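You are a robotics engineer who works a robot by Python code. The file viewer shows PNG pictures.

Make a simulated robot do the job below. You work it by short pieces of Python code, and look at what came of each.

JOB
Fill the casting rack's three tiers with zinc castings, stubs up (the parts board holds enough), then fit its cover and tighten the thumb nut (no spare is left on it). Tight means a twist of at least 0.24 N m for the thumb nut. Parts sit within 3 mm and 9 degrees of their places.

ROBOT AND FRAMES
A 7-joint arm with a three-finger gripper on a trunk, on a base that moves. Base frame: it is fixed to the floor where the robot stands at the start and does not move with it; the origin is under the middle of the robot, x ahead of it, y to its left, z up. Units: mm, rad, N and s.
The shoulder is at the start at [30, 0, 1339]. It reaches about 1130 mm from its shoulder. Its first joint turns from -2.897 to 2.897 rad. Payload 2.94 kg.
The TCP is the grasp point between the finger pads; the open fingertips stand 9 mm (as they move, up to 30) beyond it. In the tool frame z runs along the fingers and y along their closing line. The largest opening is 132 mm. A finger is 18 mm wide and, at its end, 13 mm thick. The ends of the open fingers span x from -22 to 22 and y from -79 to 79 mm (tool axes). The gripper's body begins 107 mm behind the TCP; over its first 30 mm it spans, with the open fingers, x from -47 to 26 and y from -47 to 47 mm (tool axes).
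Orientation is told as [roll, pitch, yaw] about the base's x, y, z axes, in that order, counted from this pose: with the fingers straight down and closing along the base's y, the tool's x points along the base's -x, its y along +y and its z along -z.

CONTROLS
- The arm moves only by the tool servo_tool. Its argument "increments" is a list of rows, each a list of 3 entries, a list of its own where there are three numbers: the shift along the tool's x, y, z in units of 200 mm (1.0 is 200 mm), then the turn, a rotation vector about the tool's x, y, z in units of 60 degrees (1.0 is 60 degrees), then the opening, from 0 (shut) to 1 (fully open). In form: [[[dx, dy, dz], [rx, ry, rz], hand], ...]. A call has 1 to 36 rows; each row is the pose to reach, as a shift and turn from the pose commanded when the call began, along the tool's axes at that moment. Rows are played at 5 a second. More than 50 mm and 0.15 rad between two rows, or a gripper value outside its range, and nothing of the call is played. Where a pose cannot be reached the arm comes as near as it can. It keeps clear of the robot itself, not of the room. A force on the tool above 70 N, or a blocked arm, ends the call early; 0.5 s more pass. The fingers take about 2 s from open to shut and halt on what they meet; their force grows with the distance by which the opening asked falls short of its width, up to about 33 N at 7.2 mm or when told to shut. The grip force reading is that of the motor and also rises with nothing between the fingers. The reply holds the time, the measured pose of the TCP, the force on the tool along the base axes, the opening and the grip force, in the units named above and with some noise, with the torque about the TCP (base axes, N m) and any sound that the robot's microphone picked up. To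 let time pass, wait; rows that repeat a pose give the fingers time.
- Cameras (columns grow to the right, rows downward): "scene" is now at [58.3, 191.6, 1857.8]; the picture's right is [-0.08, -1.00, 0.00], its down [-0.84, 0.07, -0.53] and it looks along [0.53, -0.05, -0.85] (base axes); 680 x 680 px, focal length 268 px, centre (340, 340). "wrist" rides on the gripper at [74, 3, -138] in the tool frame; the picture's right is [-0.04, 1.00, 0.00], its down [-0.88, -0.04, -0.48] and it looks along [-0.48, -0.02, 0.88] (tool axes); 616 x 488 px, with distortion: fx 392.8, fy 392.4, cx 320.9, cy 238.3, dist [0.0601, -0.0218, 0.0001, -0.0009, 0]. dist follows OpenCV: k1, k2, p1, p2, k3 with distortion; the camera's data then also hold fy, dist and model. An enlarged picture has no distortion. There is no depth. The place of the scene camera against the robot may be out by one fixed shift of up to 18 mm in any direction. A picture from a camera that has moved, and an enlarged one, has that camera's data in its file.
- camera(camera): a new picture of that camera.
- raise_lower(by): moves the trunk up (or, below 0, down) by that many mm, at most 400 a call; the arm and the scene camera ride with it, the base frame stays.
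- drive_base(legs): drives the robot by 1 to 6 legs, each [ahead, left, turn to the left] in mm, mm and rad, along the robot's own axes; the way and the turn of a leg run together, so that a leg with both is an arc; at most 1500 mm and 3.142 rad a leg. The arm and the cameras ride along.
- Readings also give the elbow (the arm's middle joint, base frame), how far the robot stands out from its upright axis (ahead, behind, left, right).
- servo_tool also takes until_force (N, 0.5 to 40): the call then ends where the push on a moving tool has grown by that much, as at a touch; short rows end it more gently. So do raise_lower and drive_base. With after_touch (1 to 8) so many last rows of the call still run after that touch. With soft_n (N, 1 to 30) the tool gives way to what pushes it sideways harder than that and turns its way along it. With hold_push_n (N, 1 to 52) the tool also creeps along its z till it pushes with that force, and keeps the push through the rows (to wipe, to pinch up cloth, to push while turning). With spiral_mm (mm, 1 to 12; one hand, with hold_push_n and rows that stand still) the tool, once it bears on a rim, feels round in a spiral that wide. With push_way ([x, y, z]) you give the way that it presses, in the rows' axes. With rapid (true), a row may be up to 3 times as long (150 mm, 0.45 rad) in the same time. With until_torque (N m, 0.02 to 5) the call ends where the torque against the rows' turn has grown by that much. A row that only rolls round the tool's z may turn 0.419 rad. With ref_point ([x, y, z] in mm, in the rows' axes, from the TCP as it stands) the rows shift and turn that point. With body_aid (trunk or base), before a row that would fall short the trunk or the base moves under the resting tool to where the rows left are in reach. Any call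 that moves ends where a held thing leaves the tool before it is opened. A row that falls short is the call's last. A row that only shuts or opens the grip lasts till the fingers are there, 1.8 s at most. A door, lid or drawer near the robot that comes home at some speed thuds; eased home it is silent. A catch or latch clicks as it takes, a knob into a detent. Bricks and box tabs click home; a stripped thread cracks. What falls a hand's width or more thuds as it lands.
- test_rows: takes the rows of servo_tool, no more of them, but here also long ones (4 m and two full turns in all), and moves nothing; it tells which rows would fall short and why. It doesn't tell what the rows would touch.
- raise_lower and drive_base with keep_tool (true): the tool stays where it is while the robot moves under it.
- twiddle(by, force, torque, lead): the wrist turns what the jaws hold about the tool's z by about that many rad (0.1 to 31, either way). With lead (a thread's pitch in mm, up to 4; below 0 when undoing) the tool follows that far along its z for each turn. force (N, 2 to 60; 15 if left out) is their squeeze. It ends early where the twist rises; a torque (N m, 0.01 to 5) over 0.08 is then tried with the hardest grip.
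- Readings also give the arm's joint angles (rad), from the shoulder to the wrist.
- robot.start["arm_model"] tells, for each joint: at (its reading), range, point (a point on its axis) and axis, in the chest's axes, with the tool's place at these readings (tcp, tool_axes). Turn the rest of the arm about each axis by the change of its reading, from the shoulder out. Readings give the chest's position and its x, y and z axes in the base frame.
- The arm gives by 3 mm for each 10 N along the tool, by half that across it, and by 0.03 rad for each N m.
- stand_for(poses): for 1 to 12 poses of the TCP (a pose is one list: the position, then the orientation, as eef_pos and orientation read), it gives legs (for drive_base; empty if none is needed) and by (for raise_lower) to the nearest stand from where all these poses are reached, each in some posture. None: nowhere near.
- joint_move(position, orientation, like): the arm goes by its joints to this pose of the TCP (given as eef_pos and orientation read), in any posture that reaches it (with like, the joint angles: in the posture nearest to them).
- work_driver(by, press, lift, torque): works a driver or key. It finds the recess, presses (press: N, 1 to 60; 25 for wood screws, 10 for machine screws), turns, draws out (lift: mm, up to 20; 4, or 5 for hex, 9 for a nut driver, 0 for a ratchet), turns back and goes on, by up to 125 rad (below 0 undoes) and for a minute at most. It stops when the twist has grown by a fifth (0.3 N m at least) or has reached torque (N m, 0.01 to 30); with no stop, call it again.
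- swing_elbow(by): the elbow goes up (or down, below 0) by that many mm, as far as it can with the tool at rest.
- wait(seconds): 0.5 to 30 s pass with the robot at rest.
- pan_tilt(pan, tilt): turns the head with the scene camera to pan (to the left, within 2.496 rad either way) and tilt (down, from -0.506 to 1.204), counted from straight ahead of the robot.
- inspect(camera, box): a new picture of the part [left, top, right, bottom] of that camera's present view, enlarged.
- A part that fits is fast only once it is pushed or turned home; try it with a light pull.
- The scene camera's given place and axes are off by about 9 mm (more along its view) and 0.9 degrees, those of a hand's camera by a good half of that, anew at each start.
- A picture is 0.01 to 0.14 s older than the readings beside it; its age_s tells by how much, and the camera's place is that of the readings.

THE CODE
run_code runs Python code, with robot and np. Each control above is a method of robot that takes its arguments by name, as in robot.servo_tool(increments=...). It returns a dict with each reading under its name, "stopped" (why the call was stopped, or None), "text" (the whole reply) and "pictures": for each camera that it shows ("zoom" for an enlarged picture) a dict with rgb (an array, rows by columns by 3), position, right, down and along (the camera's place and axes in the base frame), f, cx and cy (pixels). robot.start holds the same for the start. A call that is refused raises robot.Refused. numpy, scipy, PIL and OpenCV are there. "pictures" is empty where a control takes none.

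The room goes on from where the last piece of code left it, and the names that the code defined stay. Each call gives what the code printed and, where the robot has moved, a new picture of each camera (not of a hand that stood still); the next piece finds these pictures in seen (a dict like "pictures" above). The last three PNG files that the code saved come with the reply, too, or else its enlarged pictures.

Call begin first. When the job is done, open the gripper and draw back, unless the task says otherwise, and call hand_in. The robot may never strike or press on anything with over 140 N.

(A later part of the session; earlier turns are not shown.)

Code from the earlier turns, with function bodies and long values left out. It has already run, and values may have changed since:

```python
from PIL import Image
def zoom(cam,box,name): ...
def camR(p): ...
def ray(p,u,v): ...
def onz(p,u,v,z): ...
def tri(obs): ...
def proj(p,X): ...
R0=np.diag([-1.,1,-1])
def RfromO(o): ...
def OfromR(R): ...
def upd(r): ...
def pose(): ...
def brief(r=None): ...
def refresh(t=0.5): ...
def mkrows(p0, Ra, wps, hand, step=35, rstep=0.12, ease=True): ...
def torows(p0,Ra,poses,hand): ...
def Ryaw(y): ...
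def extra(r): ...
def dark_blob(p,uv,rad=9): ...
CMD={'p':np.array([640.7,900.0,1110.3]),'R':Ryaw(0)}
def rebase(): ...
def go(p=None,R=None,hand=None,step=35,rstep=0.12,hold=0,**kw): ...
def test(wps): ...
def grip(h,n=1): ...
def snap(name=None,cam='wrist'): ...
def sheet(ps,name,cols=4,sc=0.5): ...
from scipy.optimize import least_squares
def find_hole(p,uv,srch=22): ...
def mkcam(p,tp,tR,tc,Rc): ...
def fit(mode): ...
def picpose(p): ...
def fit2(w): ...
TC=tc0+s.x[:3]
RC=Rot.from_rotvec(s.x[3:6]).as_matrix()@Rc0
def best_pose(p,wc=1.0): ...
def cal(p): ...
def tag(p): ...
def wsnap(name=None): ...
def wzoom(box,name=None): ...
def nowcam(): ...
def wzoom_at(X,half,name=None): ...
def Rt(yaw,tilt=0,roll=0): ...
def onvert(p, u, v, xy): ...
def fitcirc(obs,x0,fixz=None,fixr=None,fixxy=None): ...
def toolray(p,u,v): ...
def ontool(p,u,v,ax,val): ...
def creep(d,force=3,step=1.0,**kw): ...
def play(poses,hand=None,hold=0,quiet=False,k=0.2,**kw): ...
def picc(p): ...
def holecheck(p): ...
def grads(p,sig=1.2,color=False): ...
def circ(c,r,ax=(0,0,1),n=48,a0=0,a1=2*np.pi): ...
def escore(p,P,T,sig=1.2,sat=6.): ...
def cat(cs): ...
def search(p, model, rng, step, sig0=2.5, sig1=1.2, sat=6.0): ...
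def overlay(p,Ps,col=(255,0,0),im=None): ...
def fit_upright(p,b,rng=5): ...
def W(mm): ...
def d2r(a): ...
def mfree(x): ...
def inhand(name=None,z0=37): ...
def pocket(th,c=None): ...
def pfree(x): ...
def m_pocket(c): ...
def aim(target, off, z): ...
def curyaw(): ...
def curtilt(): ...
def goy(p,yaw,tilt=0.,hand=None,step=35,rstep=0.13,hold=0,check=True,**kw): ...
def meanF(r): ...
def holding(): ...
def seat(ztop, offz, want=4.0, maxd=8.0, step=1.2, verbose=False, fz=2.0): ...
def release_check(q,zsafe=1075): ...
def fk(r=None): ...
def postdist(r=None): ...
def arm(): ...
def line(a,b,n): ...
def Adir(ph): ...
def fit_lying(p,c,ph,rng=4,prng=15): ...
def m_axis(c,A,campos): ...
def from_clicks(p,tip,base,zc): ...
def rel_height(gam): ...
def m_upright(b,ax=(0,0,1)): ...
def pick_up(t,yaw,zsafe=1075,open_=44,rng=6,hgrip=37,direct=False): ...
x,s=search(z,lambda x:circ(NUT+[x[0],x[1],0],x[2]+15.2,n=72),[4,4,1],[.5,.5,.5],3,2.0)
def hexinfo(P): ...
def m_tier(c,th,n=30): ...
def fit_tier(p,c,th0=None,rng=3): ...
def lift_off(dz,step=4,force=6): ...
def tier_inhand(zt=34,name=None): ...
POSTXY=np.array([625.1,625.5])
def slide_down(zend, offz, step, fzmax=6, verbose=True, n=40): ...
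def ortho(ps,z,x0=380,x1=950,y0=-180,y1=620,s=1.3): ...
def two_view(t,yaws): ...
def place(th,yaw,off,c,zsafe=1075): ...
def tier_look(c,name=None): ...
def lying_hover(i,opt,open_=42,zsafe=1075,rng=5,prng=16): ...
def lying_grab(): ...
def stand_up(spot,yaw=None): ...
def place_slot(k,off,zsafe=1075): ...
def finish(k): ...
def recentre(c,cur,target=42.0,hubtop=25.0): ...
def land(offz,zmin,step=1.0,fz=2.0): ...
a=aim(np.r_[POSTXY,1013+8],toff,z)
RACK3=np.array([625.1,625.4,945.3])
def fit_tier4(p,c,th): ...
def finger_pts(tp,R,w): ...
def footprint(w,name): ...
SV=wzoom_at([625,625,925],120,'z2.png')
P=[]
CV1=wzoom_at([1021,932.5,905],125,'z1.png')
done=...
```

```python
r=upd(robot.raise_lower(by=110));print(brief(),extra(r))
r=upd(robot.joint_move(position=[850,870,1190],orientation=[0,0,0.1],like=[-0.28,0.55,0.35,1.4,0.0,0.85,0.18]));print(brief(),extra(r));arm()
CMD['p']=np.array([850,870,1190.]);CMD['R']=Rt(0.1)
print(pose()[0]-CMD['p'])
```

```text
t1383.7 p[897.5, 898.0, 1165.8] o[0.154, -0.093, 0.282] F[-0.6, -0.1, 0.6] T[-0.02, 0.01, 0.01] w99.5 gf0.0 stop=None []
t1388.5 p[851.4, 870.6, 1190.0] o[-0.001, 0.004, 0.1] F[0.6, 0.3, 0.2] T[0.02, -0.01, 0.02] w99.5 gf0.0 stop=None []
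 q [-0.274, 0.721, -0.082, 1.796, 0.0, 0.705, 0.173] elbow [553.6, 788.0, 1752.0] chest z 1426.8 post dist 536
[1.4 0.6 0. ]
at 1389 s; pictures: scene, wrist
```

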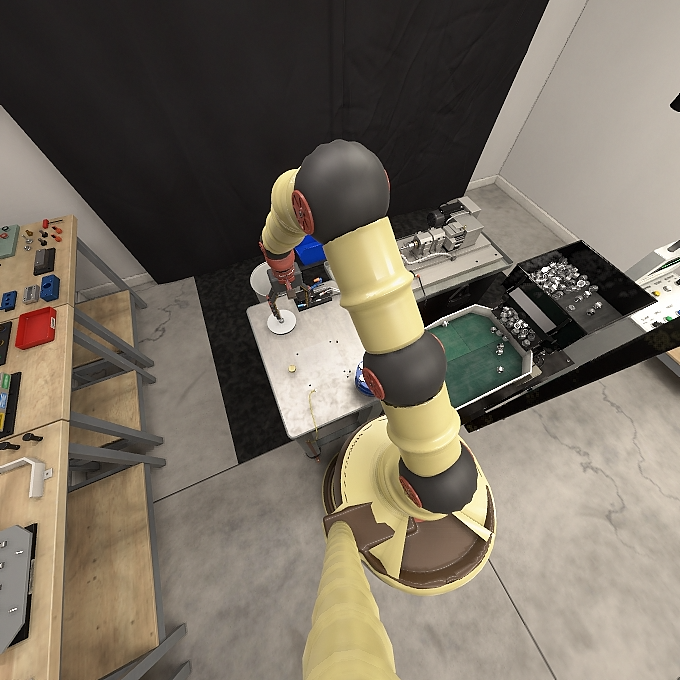

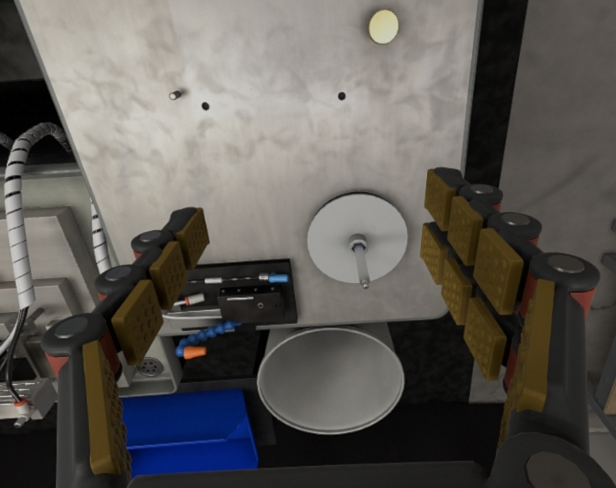

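```python
r=upd(robot.raise_lower(by=-140));print(brief(),extra(r))
CMD['p']=0.5*(CMD['p']+[0,0,-140]+pose()[0]);print(CMD['p'])
goy([900,900,1055],0.1,0.0);goy([1000,930,1040],0.1,-0.3,hold=1);arm();print(brief(),CMD['p'])
CV2=wzoom_at([1021,932.5,875],110,'z2.png');CV2b=wzoom_at([1021,932.5,895],35,'z3.png')
for nm,(u,v) in dict(hubtopL=(269,183),hubtopR=(349,181),hubbotL=(267,139),hubbotR=(345,137),pin=(324,466),sh=(322,420)).items(): print(nm,onvert(CV1,u,v,[1021.2,932.6]))
```

```text
t1390.8 p[849.1, 870.0, 1051.5] o[0.0, 0.003, 0.099] F[-0.2, -0.5, -0.4] T[0.01, -0.02, 0.0] w99.5 gf0.1 stop=None []
[ 849.55  870.   1050.75]
 q [-0.276, 1.412, -0.248, 0.677, 0.056, 1.588, 0.168] elbow [677.1, 821.0, 1375.2] chest z 1288.2 post dist 537
t1394.8 p[999.7, 930.1, 1039.0] o[0.004, 0.302, 0.102] F[0.5, 0.6, -0.4] T[-0.02, -0.02, -0.02] w99.5 gf0.0 stop=None [ 999.94  930.02 1039.8 ]
hubtopL [1024.71  920.61  883.02]
hubtopR [1017.46  945.38  883.98]
hubbotL [1024.72  920.57  867.27]
hubbotR [1017.52  945.18  868.28]
pin [1021.23  932.51  972.45]
sh [1021.17  932.71  959.35]
at 1395 s; pictures: scene, wrist, z2.png, z3.png
```

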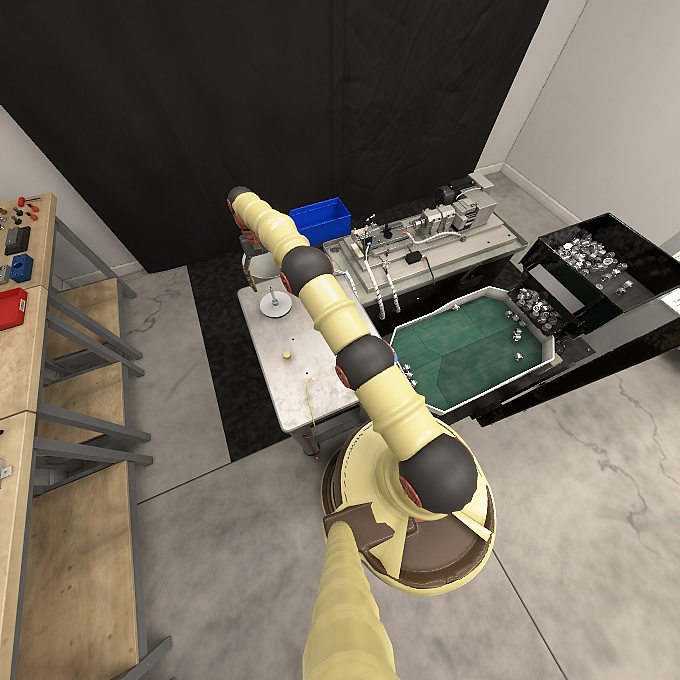

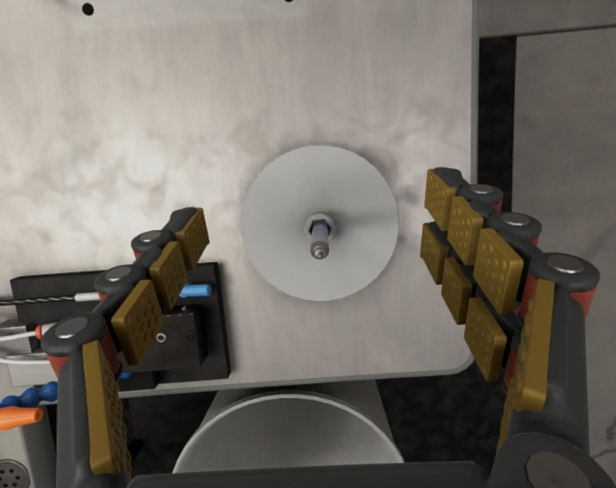

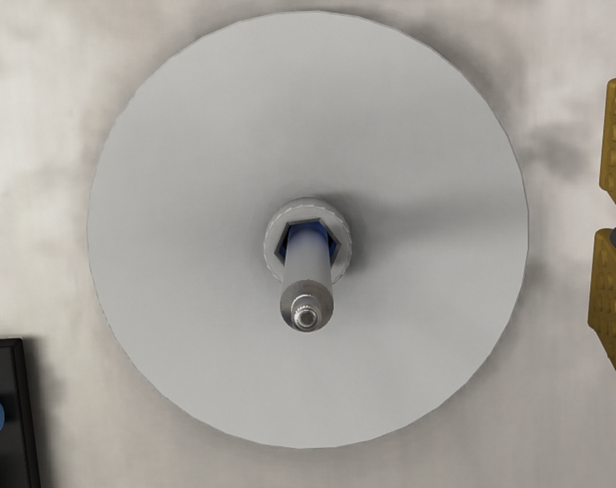

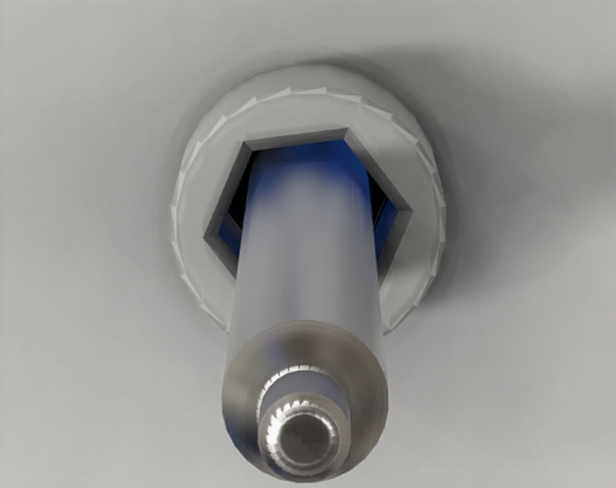

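```python
hx=hexinfo([onz(CV2b,u,v,885) for u,v in [(243,141),(349,128),(413,210),(203,237)]]);print(hx)
thc=float(hx[2].split()[-1]);CC=np.array([hx[0][0],hx[0][1],867.0])
def fit_disc(p,c,r=68.0,rng=3):
    c=np.array(c,float)
    x,s=search(p,lambda x:circ(c+[x[0],x[1],0],r+x[2],n=120),[rng,rng,1.5],[1,1,0.5],2.0,1.0,sat=3);return c+[x[0],x[1],0],r+x[2],s
print(fit_disc(CV2,CC,67.5))
yaw=d2r(thc)
goy([CC[0],CC[1],1025],yaw,0,hand=W(42),hold=1)
r=go([CC[0],CC[1],945],step=12,until_force=5,hold=1);assert not r['stopped']
z=wzoom_at(CC,150);cc,rr,s=fit_disc(z,CC,67.5);print(cc,rr,s)
overlay(z,circ(cc,rr,n=120)[0]).save('z2.png')
assert np.linalg.norm(cc-CC)<2.5
a=aim(0.5*(cc+CC),np.array([0,0,33.5]),z)
r=go(a,step=10,until_force=5,k=0);print(brief());assert not r['stopped']
r=grip(W(19),4);print(brief(),meanF(r))
lift_off(12,1.5);r=refresh(1);print(meanF(r))
lift_off(130,5);print(brief())
CH=wzoom([160,30,470,276],'z1.png');CHb=wzoom([270,185,360,256],'z3.png')
```

```text
(array([1016.49,  932.02]), 'AF 14.72', 'flat normal 40.4', np.float64(2.4371633585995767))
(array([1020.38,  932.83,  867.  ]), np.float64(66.71960098929783), np.float64(0.8668546017889451))
[1022.29  932.    867.  ] 66.79457489067244 0.7378805138810223
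Traceback (most recent call last):
  File "code83", line 13, in <module>
    assert np.linalg.norm(cc-CC)<2.5
           ^^^^^^^^^^^^^^^^^^^^^^^^^
AssertionError
at 1401 s; pictures: scene, wrist, z2.png
```

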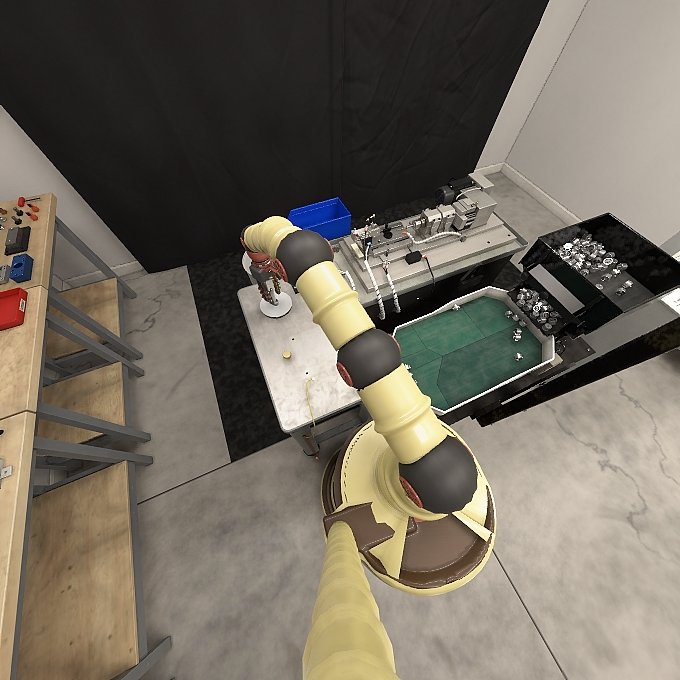

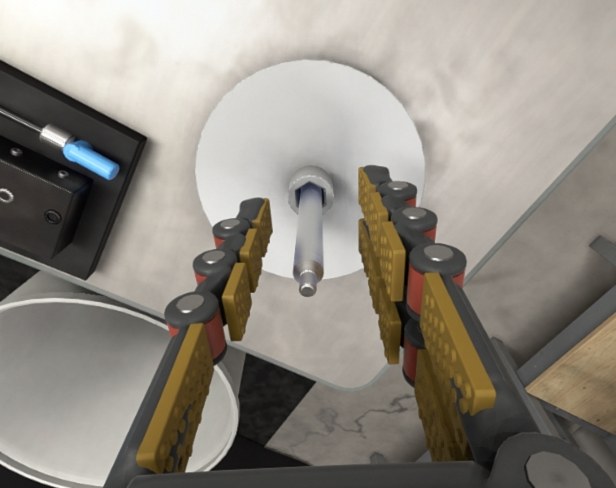

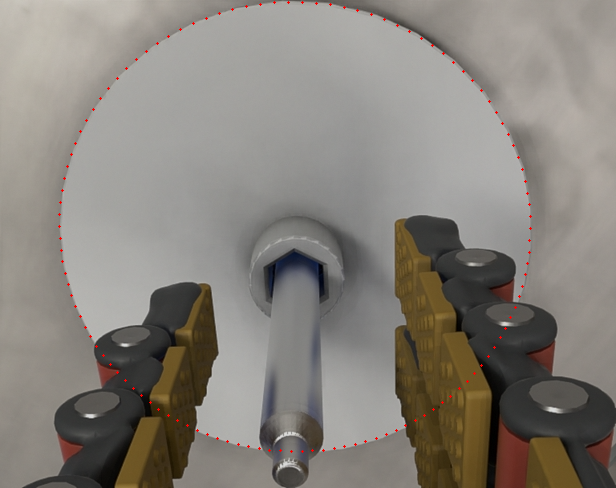

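```python
def hexfit(P,c0):
    P=np.array(P)[:,:2];d=P-np.array(c0)[:2];a0=np.angle(np.exp(6j*np.arctan2(d[:,1],d[:,0])).mean())/6
    k=np.round((np.arctan2(d[:,1],d[:,0])-a0)/(np.pi/3))
    s=least_squares(lambda x:(P-x[:2]-x[2]*np.stack([np.cos(x[3]+k*np.pi/3),np.sin(x[3]+k*np.pi/3)],1)).ravel(),[c0[0],c0[1],9.8,a0])
    return s.x[:2],s.x[2]*np.sqrt(3),(np.degrees(s.x[3])+30)%60,np.abs(s.fun).max()
hx=hexfit([onz(CV2b,u,v,885) for u,v in [(243,141),(349,128),(413,210),(203,237)]],[1020.5,932.7]);print(hx)
assert hx[3]<0.3
thc=hx[2];CC=np.array([1021.3,932.5,867.0]);yaw=d2r(thc)
r=goy([CC[0],CC[1],945],yaw,0,hold=1,step=10,rstep=0.08,until_force=5);assert not r['stopped']
z=wzoom_at(CC,150);cc,rr,s=fit_disc(z,CC,67.0);print(cc,rr,s)
assert np.linalg.norm(cc-CC)<2.5
a=aim(0.5*(cc+CC),np.array([0,0,33.5]),z)
r=go(a,step=10,until_force=5,k=0);print(brief());assert not r['stopped']
r=grip(W(19),4);print(brief(),meanF(r))
lift_off(12,1.5);r=refresh(1);print(meanF(r))
lift_off(130,5);print(brief())
CH=wzoom([160,30,470,276],'z1.png');CHb=wzoom([270,185,360,256],'z3.png')
```

```text
(array([1020.67,  932.79]), np.float64(16.99432522238395), np.float64(10.431863686845027), np.float64(0.06783056496010786))
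[1021.8   932.62  867.  ] 66.83973358500008 0.566642354385255
t1405.8 p[1023.0, 932.3, 901.0] o[0.001, 0.0, 0.185] F[0.4, 0.4, -0.8] T[-0.01, 0.01, 0.03] w41.8 gf0.2 stop=None
t1407.7 p[1022.6, 932.5, 900.9] o[0.001, 0.002, 0.183] F[0.7, -0.3, 0.4] T[0.06, 0.0, -0.01] w24.9 gf22.1 stop=None [ 0.25 -0.16  0.11]
[ 0.01  0.18 -1.51]
t1416.2 p[1022.2, 932.1, 1043.6] o[0.001, 0.005, 0.187] F[0.4, -0.7, -1.0] T[0.0, 0.02, 0.0] w24.9 gf22.0 stop=None
at 1416 s; pictures: scene, wrist, z1.png, z3.png
```

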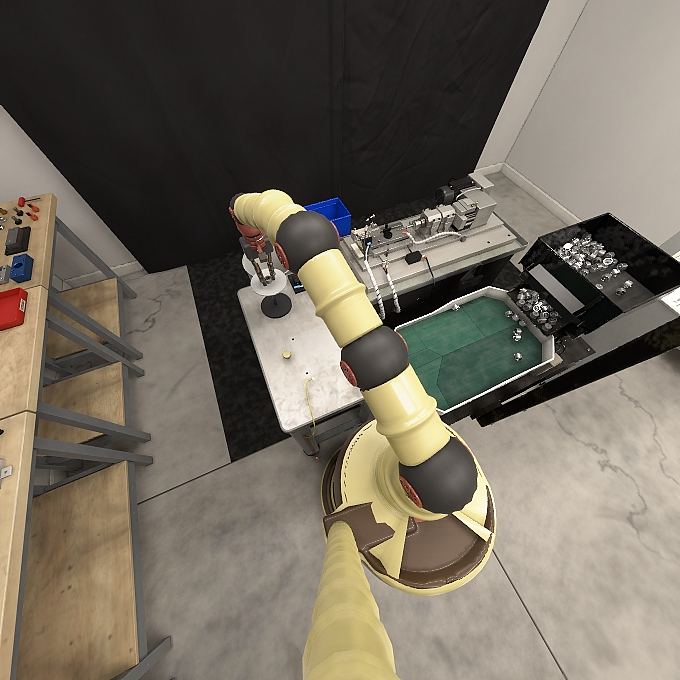

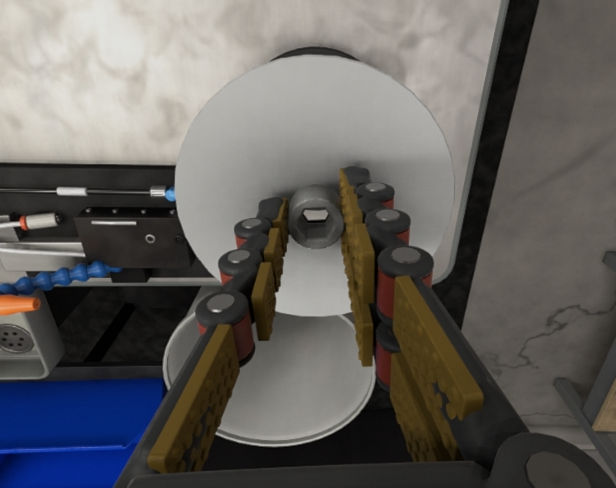

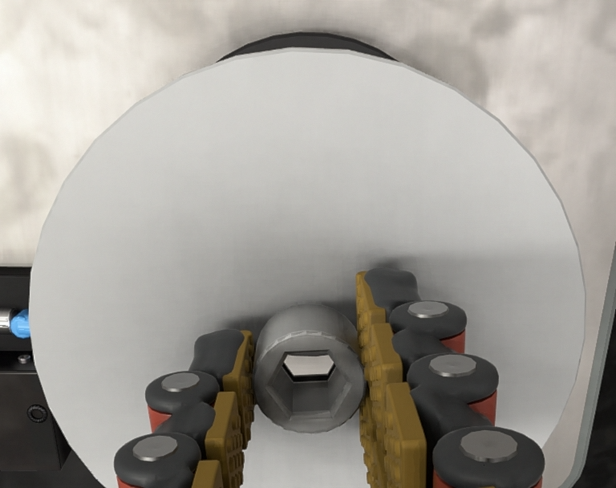

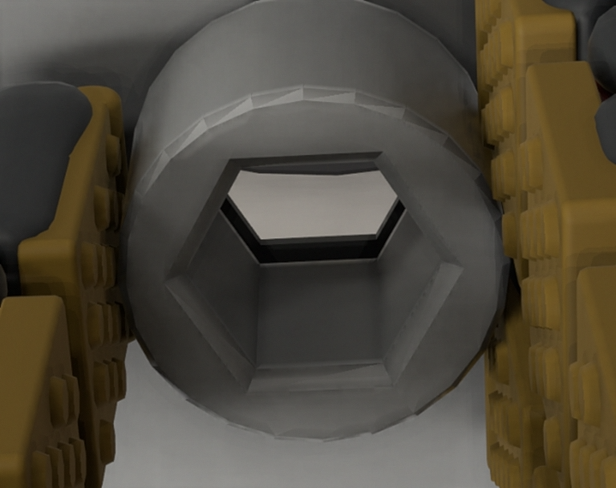

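```python
qc=mkcam(CHb,np.zeros(3),R0,TC,RC)
best=None
for zt in np.arange(13,19,0.25):
    h=hexfit([onz(qc,u,v,-zt) for u,v in [(229,159),(382,151),(463,265),(395,386),(246,392),(164,280)]],[0,0])
    if best is None or abs(h[1]-17.0)<abs(best[1][1]-17.0): best=(zt,h)
print(best)
h=hexfit([onz(qc,u,v,-16) for u,v in [(229,159),(382,151),(463,265),(395,386),(246,392),(164,280)]],[0,0]);print(h)
dth=(h[2]+30)%60-30
toff=R0.T@np.array([h[0][0],h[0][1],-16.]);BZ=38.0
assert np.linalg.norm(toff[:2])<2 and abs(dth)<3
yaw=d2r(-18.0-dth)
go([*CMD['p'][:2],1080]);goy([POSTXY[0],POSTXY[1],1080],yaw,0,step=30)
R=Rt(yaw);tp=np.r_[POSTXY-(R@toff)[:2],1014+BZ]
r=go(tp,R,step=10,hold=2);print(brief())
z=wsnap();a=aim(np.r_[POSTXY,1014+22],toff,z);print(a-CMD['p'])
go(a,k=0)
ok=slide_down(997,BZ,4.5);assert ok
ok=slide_down(977,BZ,2.5);assert ok
zb=land(BZ,966);print(zb)
z=wzoom([250,165,380,268],'z1.png')
```

```text
(np.float64(16.0), (array([-0.04,  0.13]), np.float64(17.008122447235728), np.float64(0.2749145915488036), np.float64(0.11754655875495423)))
(array([-0.04,  0.13]), np.float64(17.008122447235728), np.float64(0.2749145915488036), np.float64(0.11754655875495423))
t1423.5 p[624.7, 625.9, 1051.7] o[0.001, -0.002, -0.321] F[0.6, 0.2, -0.7] T[-0.02, 0.01, 0.01] w24.9 gf22.2 stop=None
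[ 0.57 -0.31  0.25]
  zb 1009.4 (cmd 1009.7) [625.59 625.16] [-0.2  -0.01 -0.99] [-0.02, -0.03, 0.0]
  zb 1003.2 (cmd 1005.2) [625.59 625.16] [ 0.05 -0.09 -1.09] [0.02, 0.02, -0.01]
  zb 1000.4 (cmd 1000.7) [625.59 625.16] [ 0.32  0.29 -1.27] [-0.01, -0.02, 0.02]
  zb 996.6 (cmd 997.0) [625.59 625.16] [-0.1  -0.01 -1.27] [-0.02, 0.04, 0.02]
  zb 993.3 (cmd 994.5) [625.59 625.16] [-0.11 -0.04 -1.07] [0.03, 0.02, -0.02]
  zb 991.4 (cmd 992.0) [625.59 625.16] [-0.31 -0.4  -1.07] [-0.02, 0.0, -0.01]
  zb 989.0 (cmd 989.5) [625.59 625.16] [-0.65 -0.84 -1.13] [-0.03, 0.05, 0.0]
  zb 986.8 (cmd 987.0) [625.42 624.94] [ 0.09  0.2  -1.08] [0.03, -0.01, -0.02]
  zb 983.5 (cmd 984.5) [625.42 624.94] [-0.04 -0.19 -0.93] [-0.02, 0.0, -0.02]
  zb 980.4 (cmd 982.0) [625.42 624.94] [-0.12  0.17 -1.18] [-0.02, 0.0, -0.02]
  zb 978.2 (cmd 979.5) [625.42 624.94] [-0.1  -0.57 -1.31] [0.02, 0.02, 0.03]
  zb 975.5 (cmd 977.0) [625.42 624.94] [-0.11 -0.1  -1.01] [-0.01, -0.01, -0.03]
  land zb 975.4 (cmd 976.0) [-0.26  0.07 -1.3 ]
  land zb 975.2 (cmd 975.0) [-0.22 -0.33  0.61]
  land zb 975.2 (cmd 974.0) [-0.34  0.5   4.02]
975.2
at 1445 s; pictures: scene, wrist, z1.png
```

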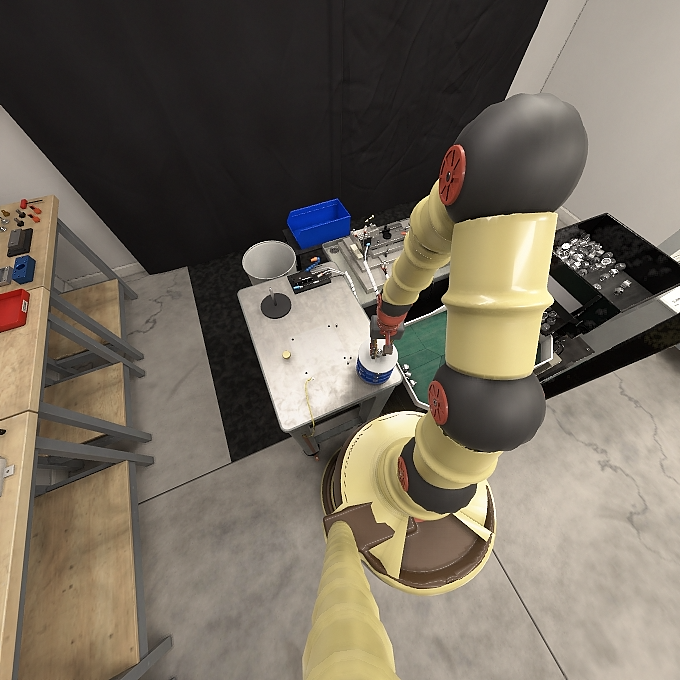

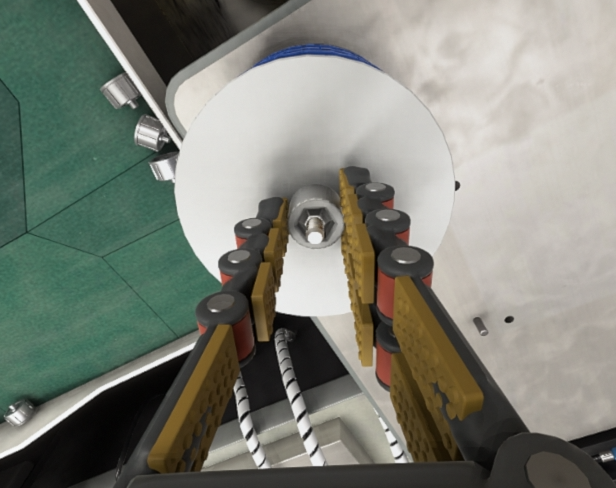

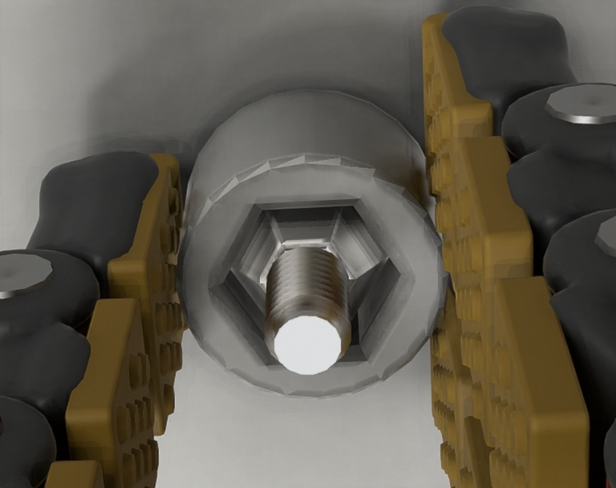

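```python
print('stud',onz(z,307,344,1008.7),'tool',z['bp'])
go(CMD['p']+[0,0,1.0],k=0)
grip(W(42),3)
r=go([*CMD['p'][:2],1085],step=20,until_force=8);assert not r['stopped']
goy([670,800,1085],-1.5,0.0,hand=W(110))
goy([670,830,1060],-1.6,0.4)
goy([655,800,945],-1.65,0.9,hold=1);print(brief());arm()
SV2=wzoom_at([625,625,965],90,'z1.png')
```

```text
stud [ 624.81  625.23 1008.7 ] tool [ 624.96  625.48 1012.47]
t1456.9 p[656.3, 800.5, 944.1] o[-0.004, -0.9, -1.644] F[0.4, 0.6, 0.4] T[-0.03, 0.02, 0.01] w109.6 gf0.1 stop=None
 q [-0.632, 0.763, 0.396, 1.74, -0.745, 1.065, 2.934] elbow [555.3, 921.3, 1505.4] chest z 1291.4 post dist 537
at 1457 s; pictures: scene, wrist, z1.png
```

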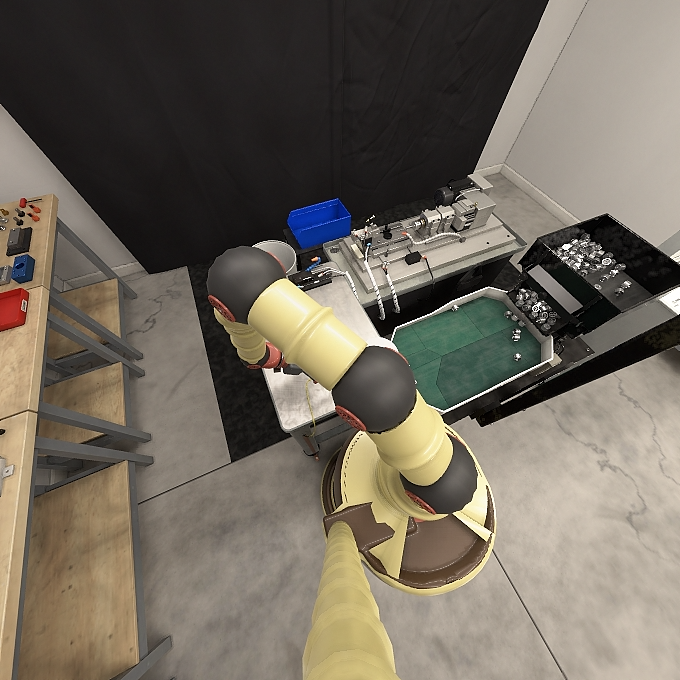

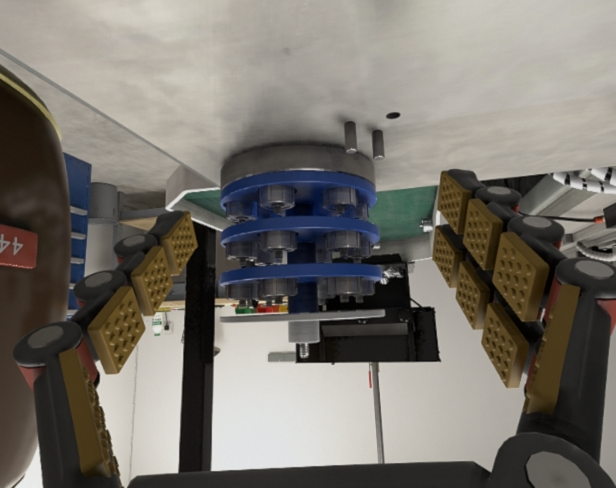

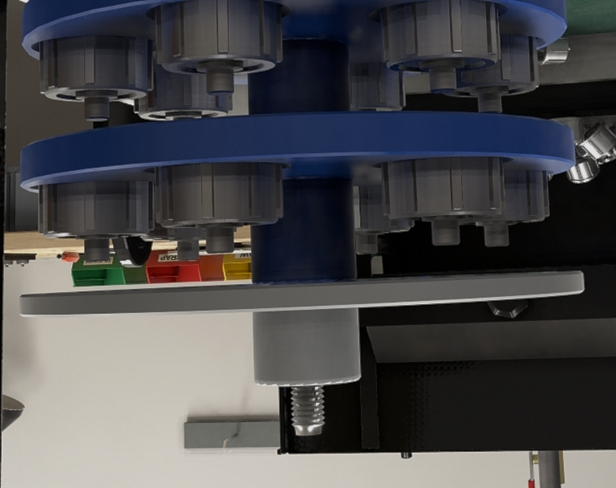

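```python
print('cover hub top',onvert(SV2,307,382,POSTXY),'stud top',onvert(SV2,309,434,POSTXY))
goy([670,830,1060],-1.6,0.4);goy([720,860,1075],-1.3,0.0);goy([770,935,1060],0.1,0.0,hand=W(48));arm()
N=np.array([770.,935.,874.])
goy([770,935,N[2]+18.5+35],0.1,0,hold=1)
z=wzoom_at(N,60,'z1.png')
def nut_fit(p,c):
    # centre of the knurled top from the brass-coloured outline: far half silhouette + top chamfer
    c=np.array(c,float)
    def mod(x):
        t=np.linspace(0,2*np.pi,216,endpoint=False);k=36
        rr=14.75+0.45*(2*np.abs(((t*k/(2*np.pi)+x[2])%1)-0.5)*2-1)
        P=c+[x[0],x[1],0]+np.stack([rr*np.cos(t),rr*np.sin(t),0*t],1);T=np.roll(P,-1,0)-np.roll(P,1,0)
        return P,T/np.linalg.norm(T,axis=1)[:,None]
    x,s=search(p,lambda x:mod([x[0],x[1],x[2]+0.5]),[3,3,0.5],[0.3,0.3,0.25],1.5,1.0,sat=3)
    return c+[x[0],x[1],0],s,mod([x[0],x[1],x[2]+0.5])[0]
n,s,P=nut_fit(z,N);print(n,s);overlay(z,P).save('z1.png');NZ=z
```

```text
cover hub top [625.39 625.46 997.11] stud top [ 625.48  625.45 1009.24]
 q [-0.419, 0.468, 0.244, 1.777, 0.007, 0.649, 0.318] elbow [505.3, 815.1, 1634.4] chest z 1291.8 post dist 535
[769.91 933.58 874.  ] 0.7104827539377361
at 1467 s; pictures: scene, wrist, z1.png
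```

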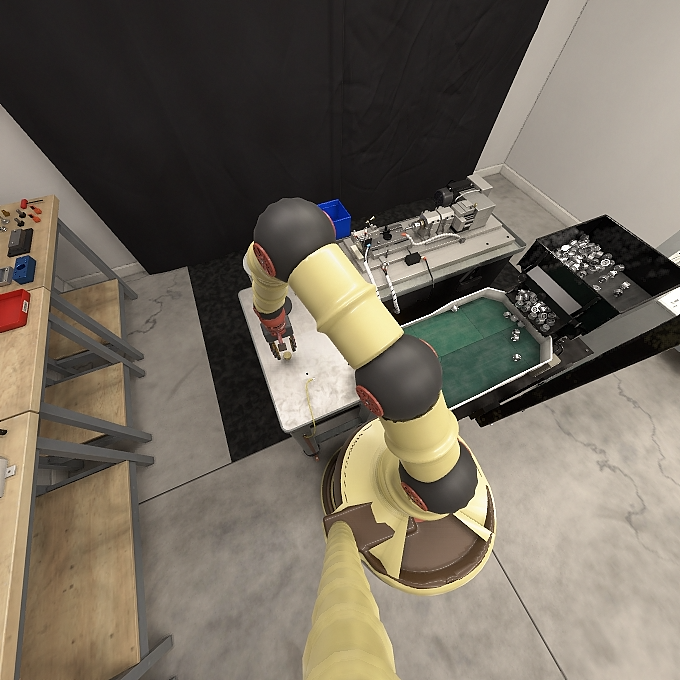

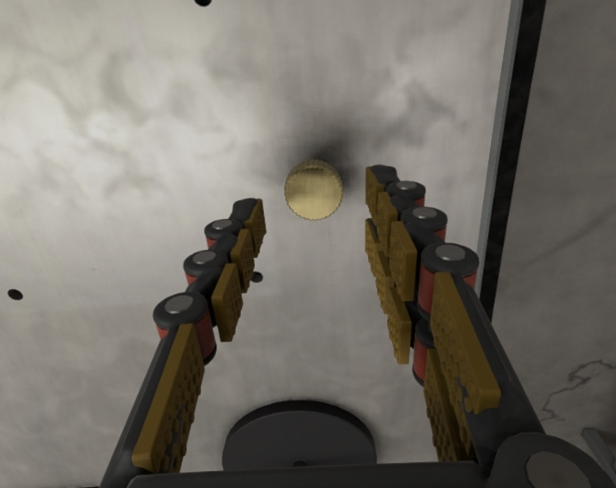

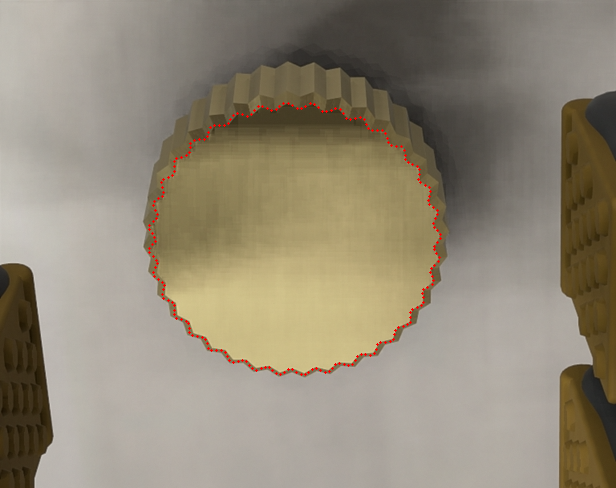

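```python
a=aim(n,np.array([0,0,18.0]),NZ)
go([a[0],a[1],CMD['p'][2]-8],k=0);r=go(a,step=10,until_force=5,k=0);assert not r['stopped']
r=grip(W(26),4);print(brief(),meanF(r))
r=go(CMD['p']+[0,0,40],step=12,hold=1)
def nut_inhand(name=None,zt=18.0):
    z=wzoom([255,170,375,265]);qc=mkcam(z,np.zeros(3),R0,TC,RC);n,s,P=nut_fit(qc,[0,0,-zt])
    if name: overlay(qc,P).save(name)
    return R0.T@n,s
noff,s=nut_inhand('z1.png');print(noff,s)
assert np.linalg.norm(noff[:2])<1.5
go([*CMD['p'][:2],1090])
Y0=2.5
goy([POSTXY[0],POSTXY[1],1090],1.2,0)
goy([POSTXY[0],POSTXY[1],1090],Y0,0,hold=1);arm()
STUD=np.array([625.1,625.4,1009.0])
z=wzoom_at(STUD,50);x,s=search(z,lambda x:circ(STUD+[x[0],x[1],0],3.1,n=40),[3,3],[.3,.3],2,1.2);print(x,s)
overlay(z,circ(STUD+[x[0],x[1],0],3.1,n=40)[0]).save('z2.png');SZ=z;print(brief(),z['bp']-z['cp'])
```

```text
t1470.5 p[770.4, 934.9, 892.2] o[-0.004, 0.001, 0.096] F[-0.3, -0.2, 0.3] T[-0.01, -0.01, 0.0] w31.5 gf19.2 stop=None [ 0.06 -0.09 -0.01]
[ 1.6  -0.36 18.  ] 0.681927850676528
Traceback (most recent call last):
  File "code88", line 11, in <module>
    assert np.linalg.norm(noff[:2])<1.5
           ^^^^^^^^^^^^^^^^^^^^^^^^^^^^
AssertionError
at 1472 s; pictures: scene, wrist, z1.png
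```

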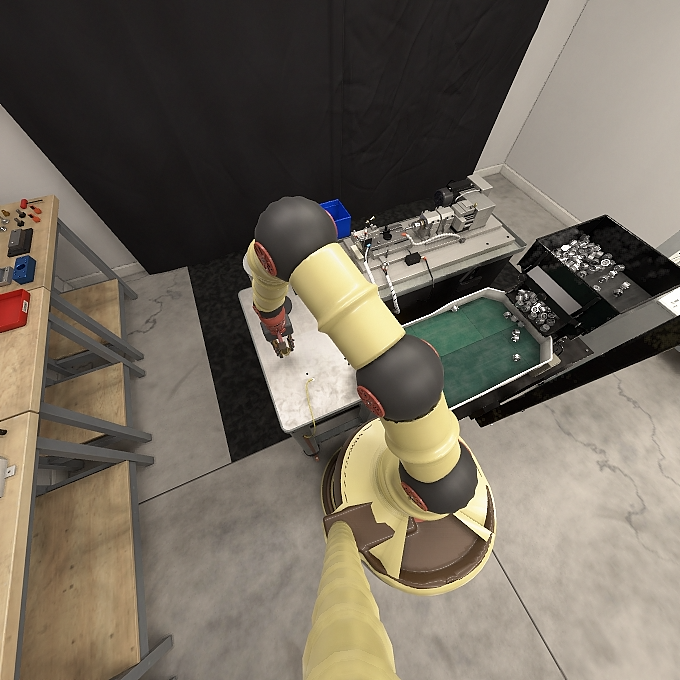

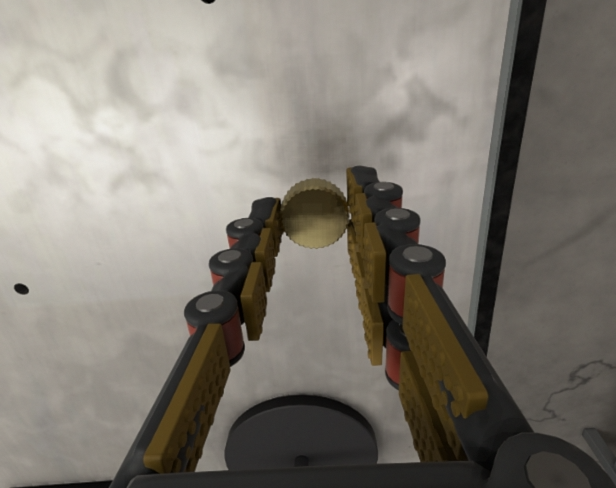

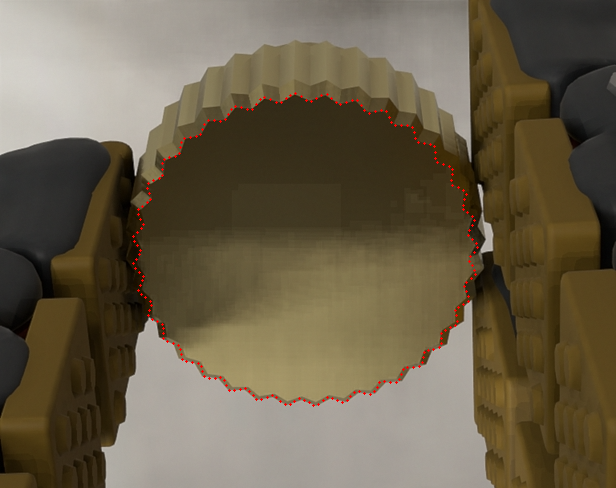

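```python
r=go(CMD['p']+[0,0,-36],step=10,k=0)
r=creep([0,0,-8],2.5,0.6,k=0,quiet=True);print(brief());assert r['stopped']
grip(W(44),3)
print('open',nut_inhand())
o_,s=nut_inhand()
go(CMD['p']+CMD['R']@np.array([o_[0],o_[1],0]),hold=2,k=0)
print('open2',nut_inhand())
r=grip(W(26),4);print(brief(),meanF(r))
r=go(CMD['p']+[0,0,40],step=12,hold=1)
noff,s=nut_inhand('z1.png');print(noff,s)
```

```text
t1476.2 p[770.4, 934.3, 893.0] o[-0.003, -0.002, 0.095] F[-0.1, 0.0, -0.9] T[0.0, -0.01, -0.02] w31.5 gf19.3 stop=stopped in row 11: the force on the tool changed by as much as was asked; the commanded pose now lies on the row's line, as far along as the tool got
open (array([ 1.72, -0.44, 18.  ]), np.float64(0.6058854017521169))
open2 (array([-0.58, -0.04, 18.  ]), np.float64(0.6222800983019817))
t1479.8 p[769.2, 932.9, 893.4] o[0.002, 0.003, 0.096] F[-0.9, -0.7, -0.3] T[-0.05, 0.0, -0.02] w30.7 gf18.7 stop=None [0.09 0.   0.06]
[-0.26 -0.09 18.  ] 0.6607273984164608
at 1482 s; pictures: scene, wrist, z1.png
```

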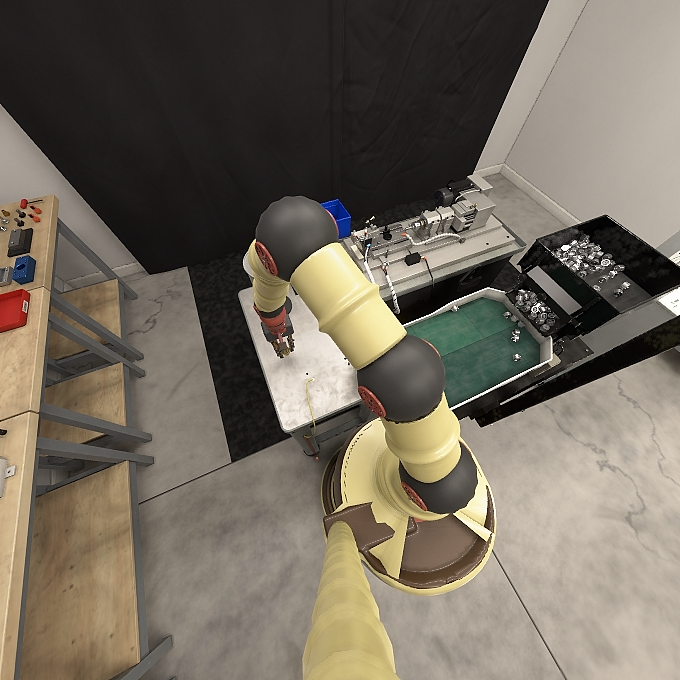

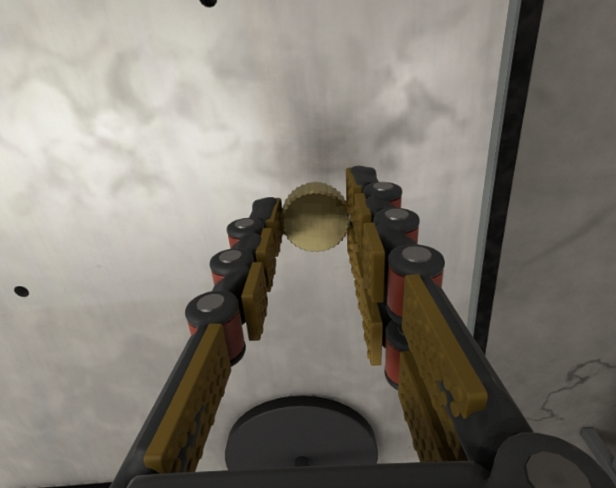

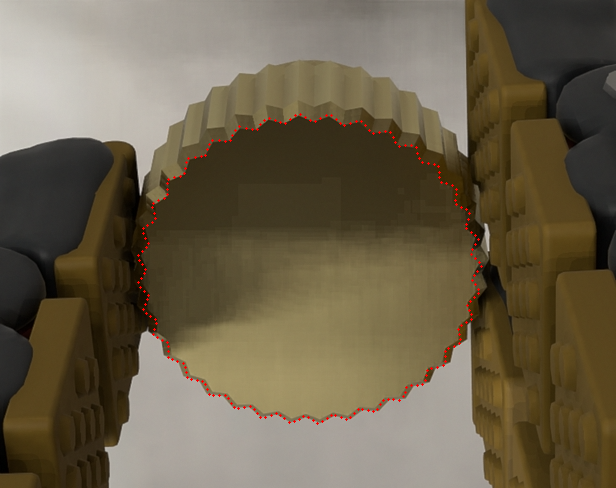

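```python
NB=44.1
noff,s=nut_inhand(zt=18.7);print(noff)
go([*CMD['p'][:2],1095])
Y0=2.5
goy([POSTXY[0],POSTXY[1],1095],1.2,0)
goy([POSTXY[0],POSTXY[1],1095],Y0,0,hold=1);arm()
STUD=np.array([625.1,625.4,1009.0])
z=wzoom_at(STUD,50);x,s=search(z,lambda x:circ(STUD+[x[0],x[1],0],3.1,n=40),[3,3],[.3,.3],2,1.2);print(x,s)
overlay(z,circ(STUD+[x[0],x[1],0],3.1,n=40)[0]).save('z2.png');SZ=z;print(brief(),z['bp']-z['cp'])
```

```text
[-0.55 -0.12 18.7 ]
 q [0.206, 0.044, 0.408, 2.194, 0.002, 0.496, -2.702] elbow [390.9, 674.2, 1707.4] chest z 1300.9 post dist 492
[-0.41  1.21] 0.6934738164472577
t1489.8 p[624.3, 624.9, 1095.0] o[0.001, -0.002, 2.494] F[-0.7, -0.4, -1.0] T[0.01, 0.0, -0.01] w30.7 gf19.0 stop=None [-0.   -0.56  0.19]
at 1490 s; pictures: scene, wrist, z2.png
```

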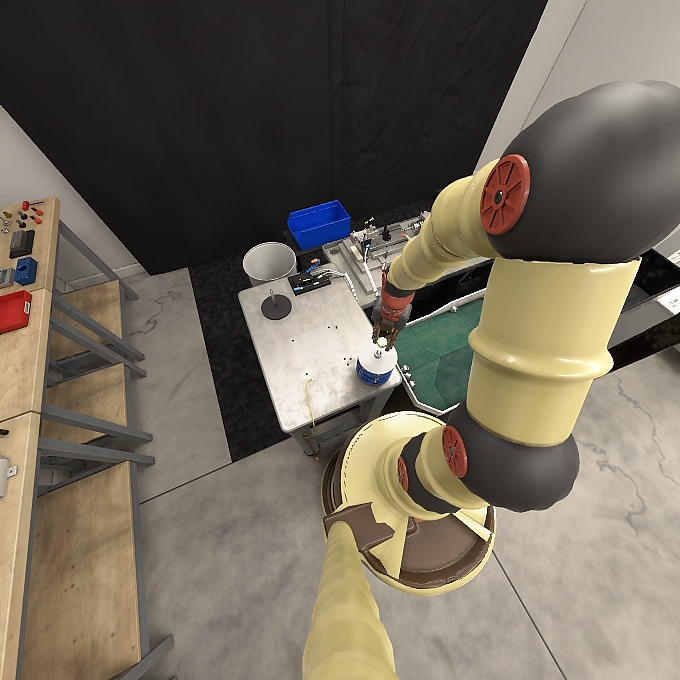

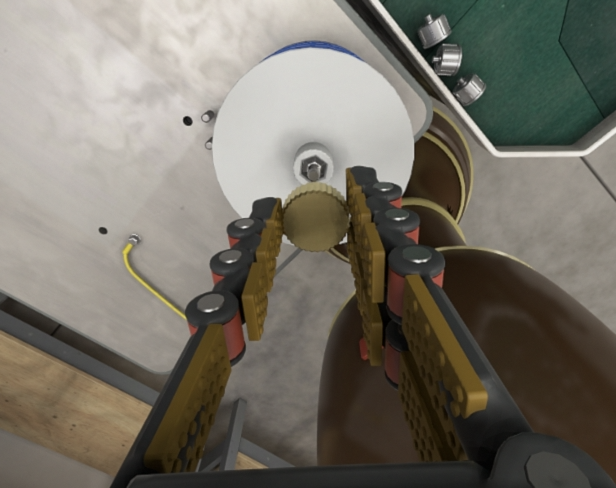

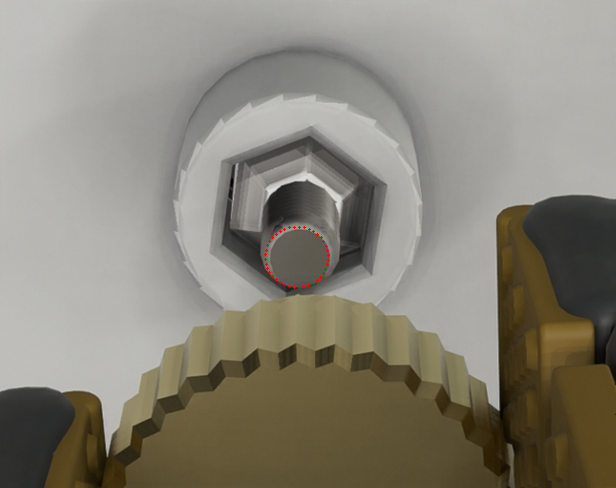

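```python
tgt=STUD+0.75*np.array([x[0],x[1],0])
a=aim(tgt+[0,0,3],np.array([noff[0],noff[1],NB]),SZ);print(a)
r=go(a,step=10,until_force=4,k=0);assert not r['stopped']
F=np.zeros(3)
for i in range(16):
    fl=np.linalg.norm(F[:2]);mv=np.array([0,0,-0.8]) if F[2]<1.5 else np.zeros(3)
    if fl>0.8: mv[:2]=F[:2]/fl*min(0.5,0.1+fl/6)
    elif F[2]>=1.5: break
    r=play([(CMD['p']+mv,CMD['R'])],hold=4,k=0);F=meanF(r)
    print('nut bottom %.1f (cmd %.1f)'%(r['eef_pos'][2]-NB,CMD['p'][2]-NB),CMD['p'][:2],F,r['wrist_torque'])
z=wzoom([240,130,400,257],'z1.png')
```

```text
[ 625.25  626.44 1055.91]
nut bottom 1009.2 (cmd 1011.0) [625.25 626.44] [ 0.17 -0.11 -1.1 ] [0.03, 0.02, 0.02]
nut bottom 1010.0 (cmd 1010.2) [625.25 626.44] [-0.02  0.1  -1.46] [-0.01, 0.03, -0.02]
nut bottom 1008.0 (cmd 1009.4) [625.25 626.44] [ 0.11 -0.16 -1.3 ] [0.01, 0.0, 0.0]
nut bottom 1009.2 (cmd 1008.6) [625.25 626.44] [ 0.04 -0.12 -0.84] [0.03, 0.0, 0.02]
nut bottom 1007.5 (cmd 1007.8) [625.25 626.44] [ 0.3   0.12 -1.44] [-0.02, 0.0, 0.01]
nut bottom 1007.7 (cmd 1007.0) [625.25 626.44] [-0.29 -0.05 -1.01] [-0.01, 0.0, -0.06]
nut bottom 1007.0 (cmd 1006.2) [625.25 626.44] [ 0.2   0.11 -0.8 ] [0.01, 0.01, -0.02]
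nut bottom 1004.8 (cmd 1005.4) [625.25 626.44] [ 0.03  0.4  -1.11] [0.01, 0.01, -0.04]
nut bottom 1004.7 (cmd 1004.6) [625.25 626.44] [-0.03  0.29 -1.3 ] [-0.01, -0.03, -0.02]
nut bottom 1003.0 (cmd 1003.8) [625.25 626.44] [ 0.11 -0.05 -1.27] [-0.01, 0.0, -0.05]
nut bottom 1002.9 (cmd 1003.0) [625.25 626.44] [ 0.09 -0.04 -1.58] [-0.04, 0.0, -0.02]
nut bottom 1002.7 (cmd 1002.2) [625.25 626.44] [ 0.1  -0.06 -1.36] [-0.01, -0.02, 0.01]
nut bottom 1002.5 (cmd 1001.4) [625.25 626.44] [ 0.    0.19 -1.04] [0.01, -0.02, 0.02]
nut bottom 1000.5 (cmd 1000.6) [625.25 626.44] [ 1.48  1.29 -0.74] [0.05, 0.01, 0.01]
nut bottom 1000.5 (cmd 999.8) [625.57 626.72] [0.93 0.94 1.03] [0.01, 0.0, 0.03]
nut bottom 1000.5 (cmd 999.0) [625.79 626.95] [-0.2  -1.21  3.78] [-0.01, -0.01, 0.0]
at 1510 s; pictures: scene, wrist, z1.png
```

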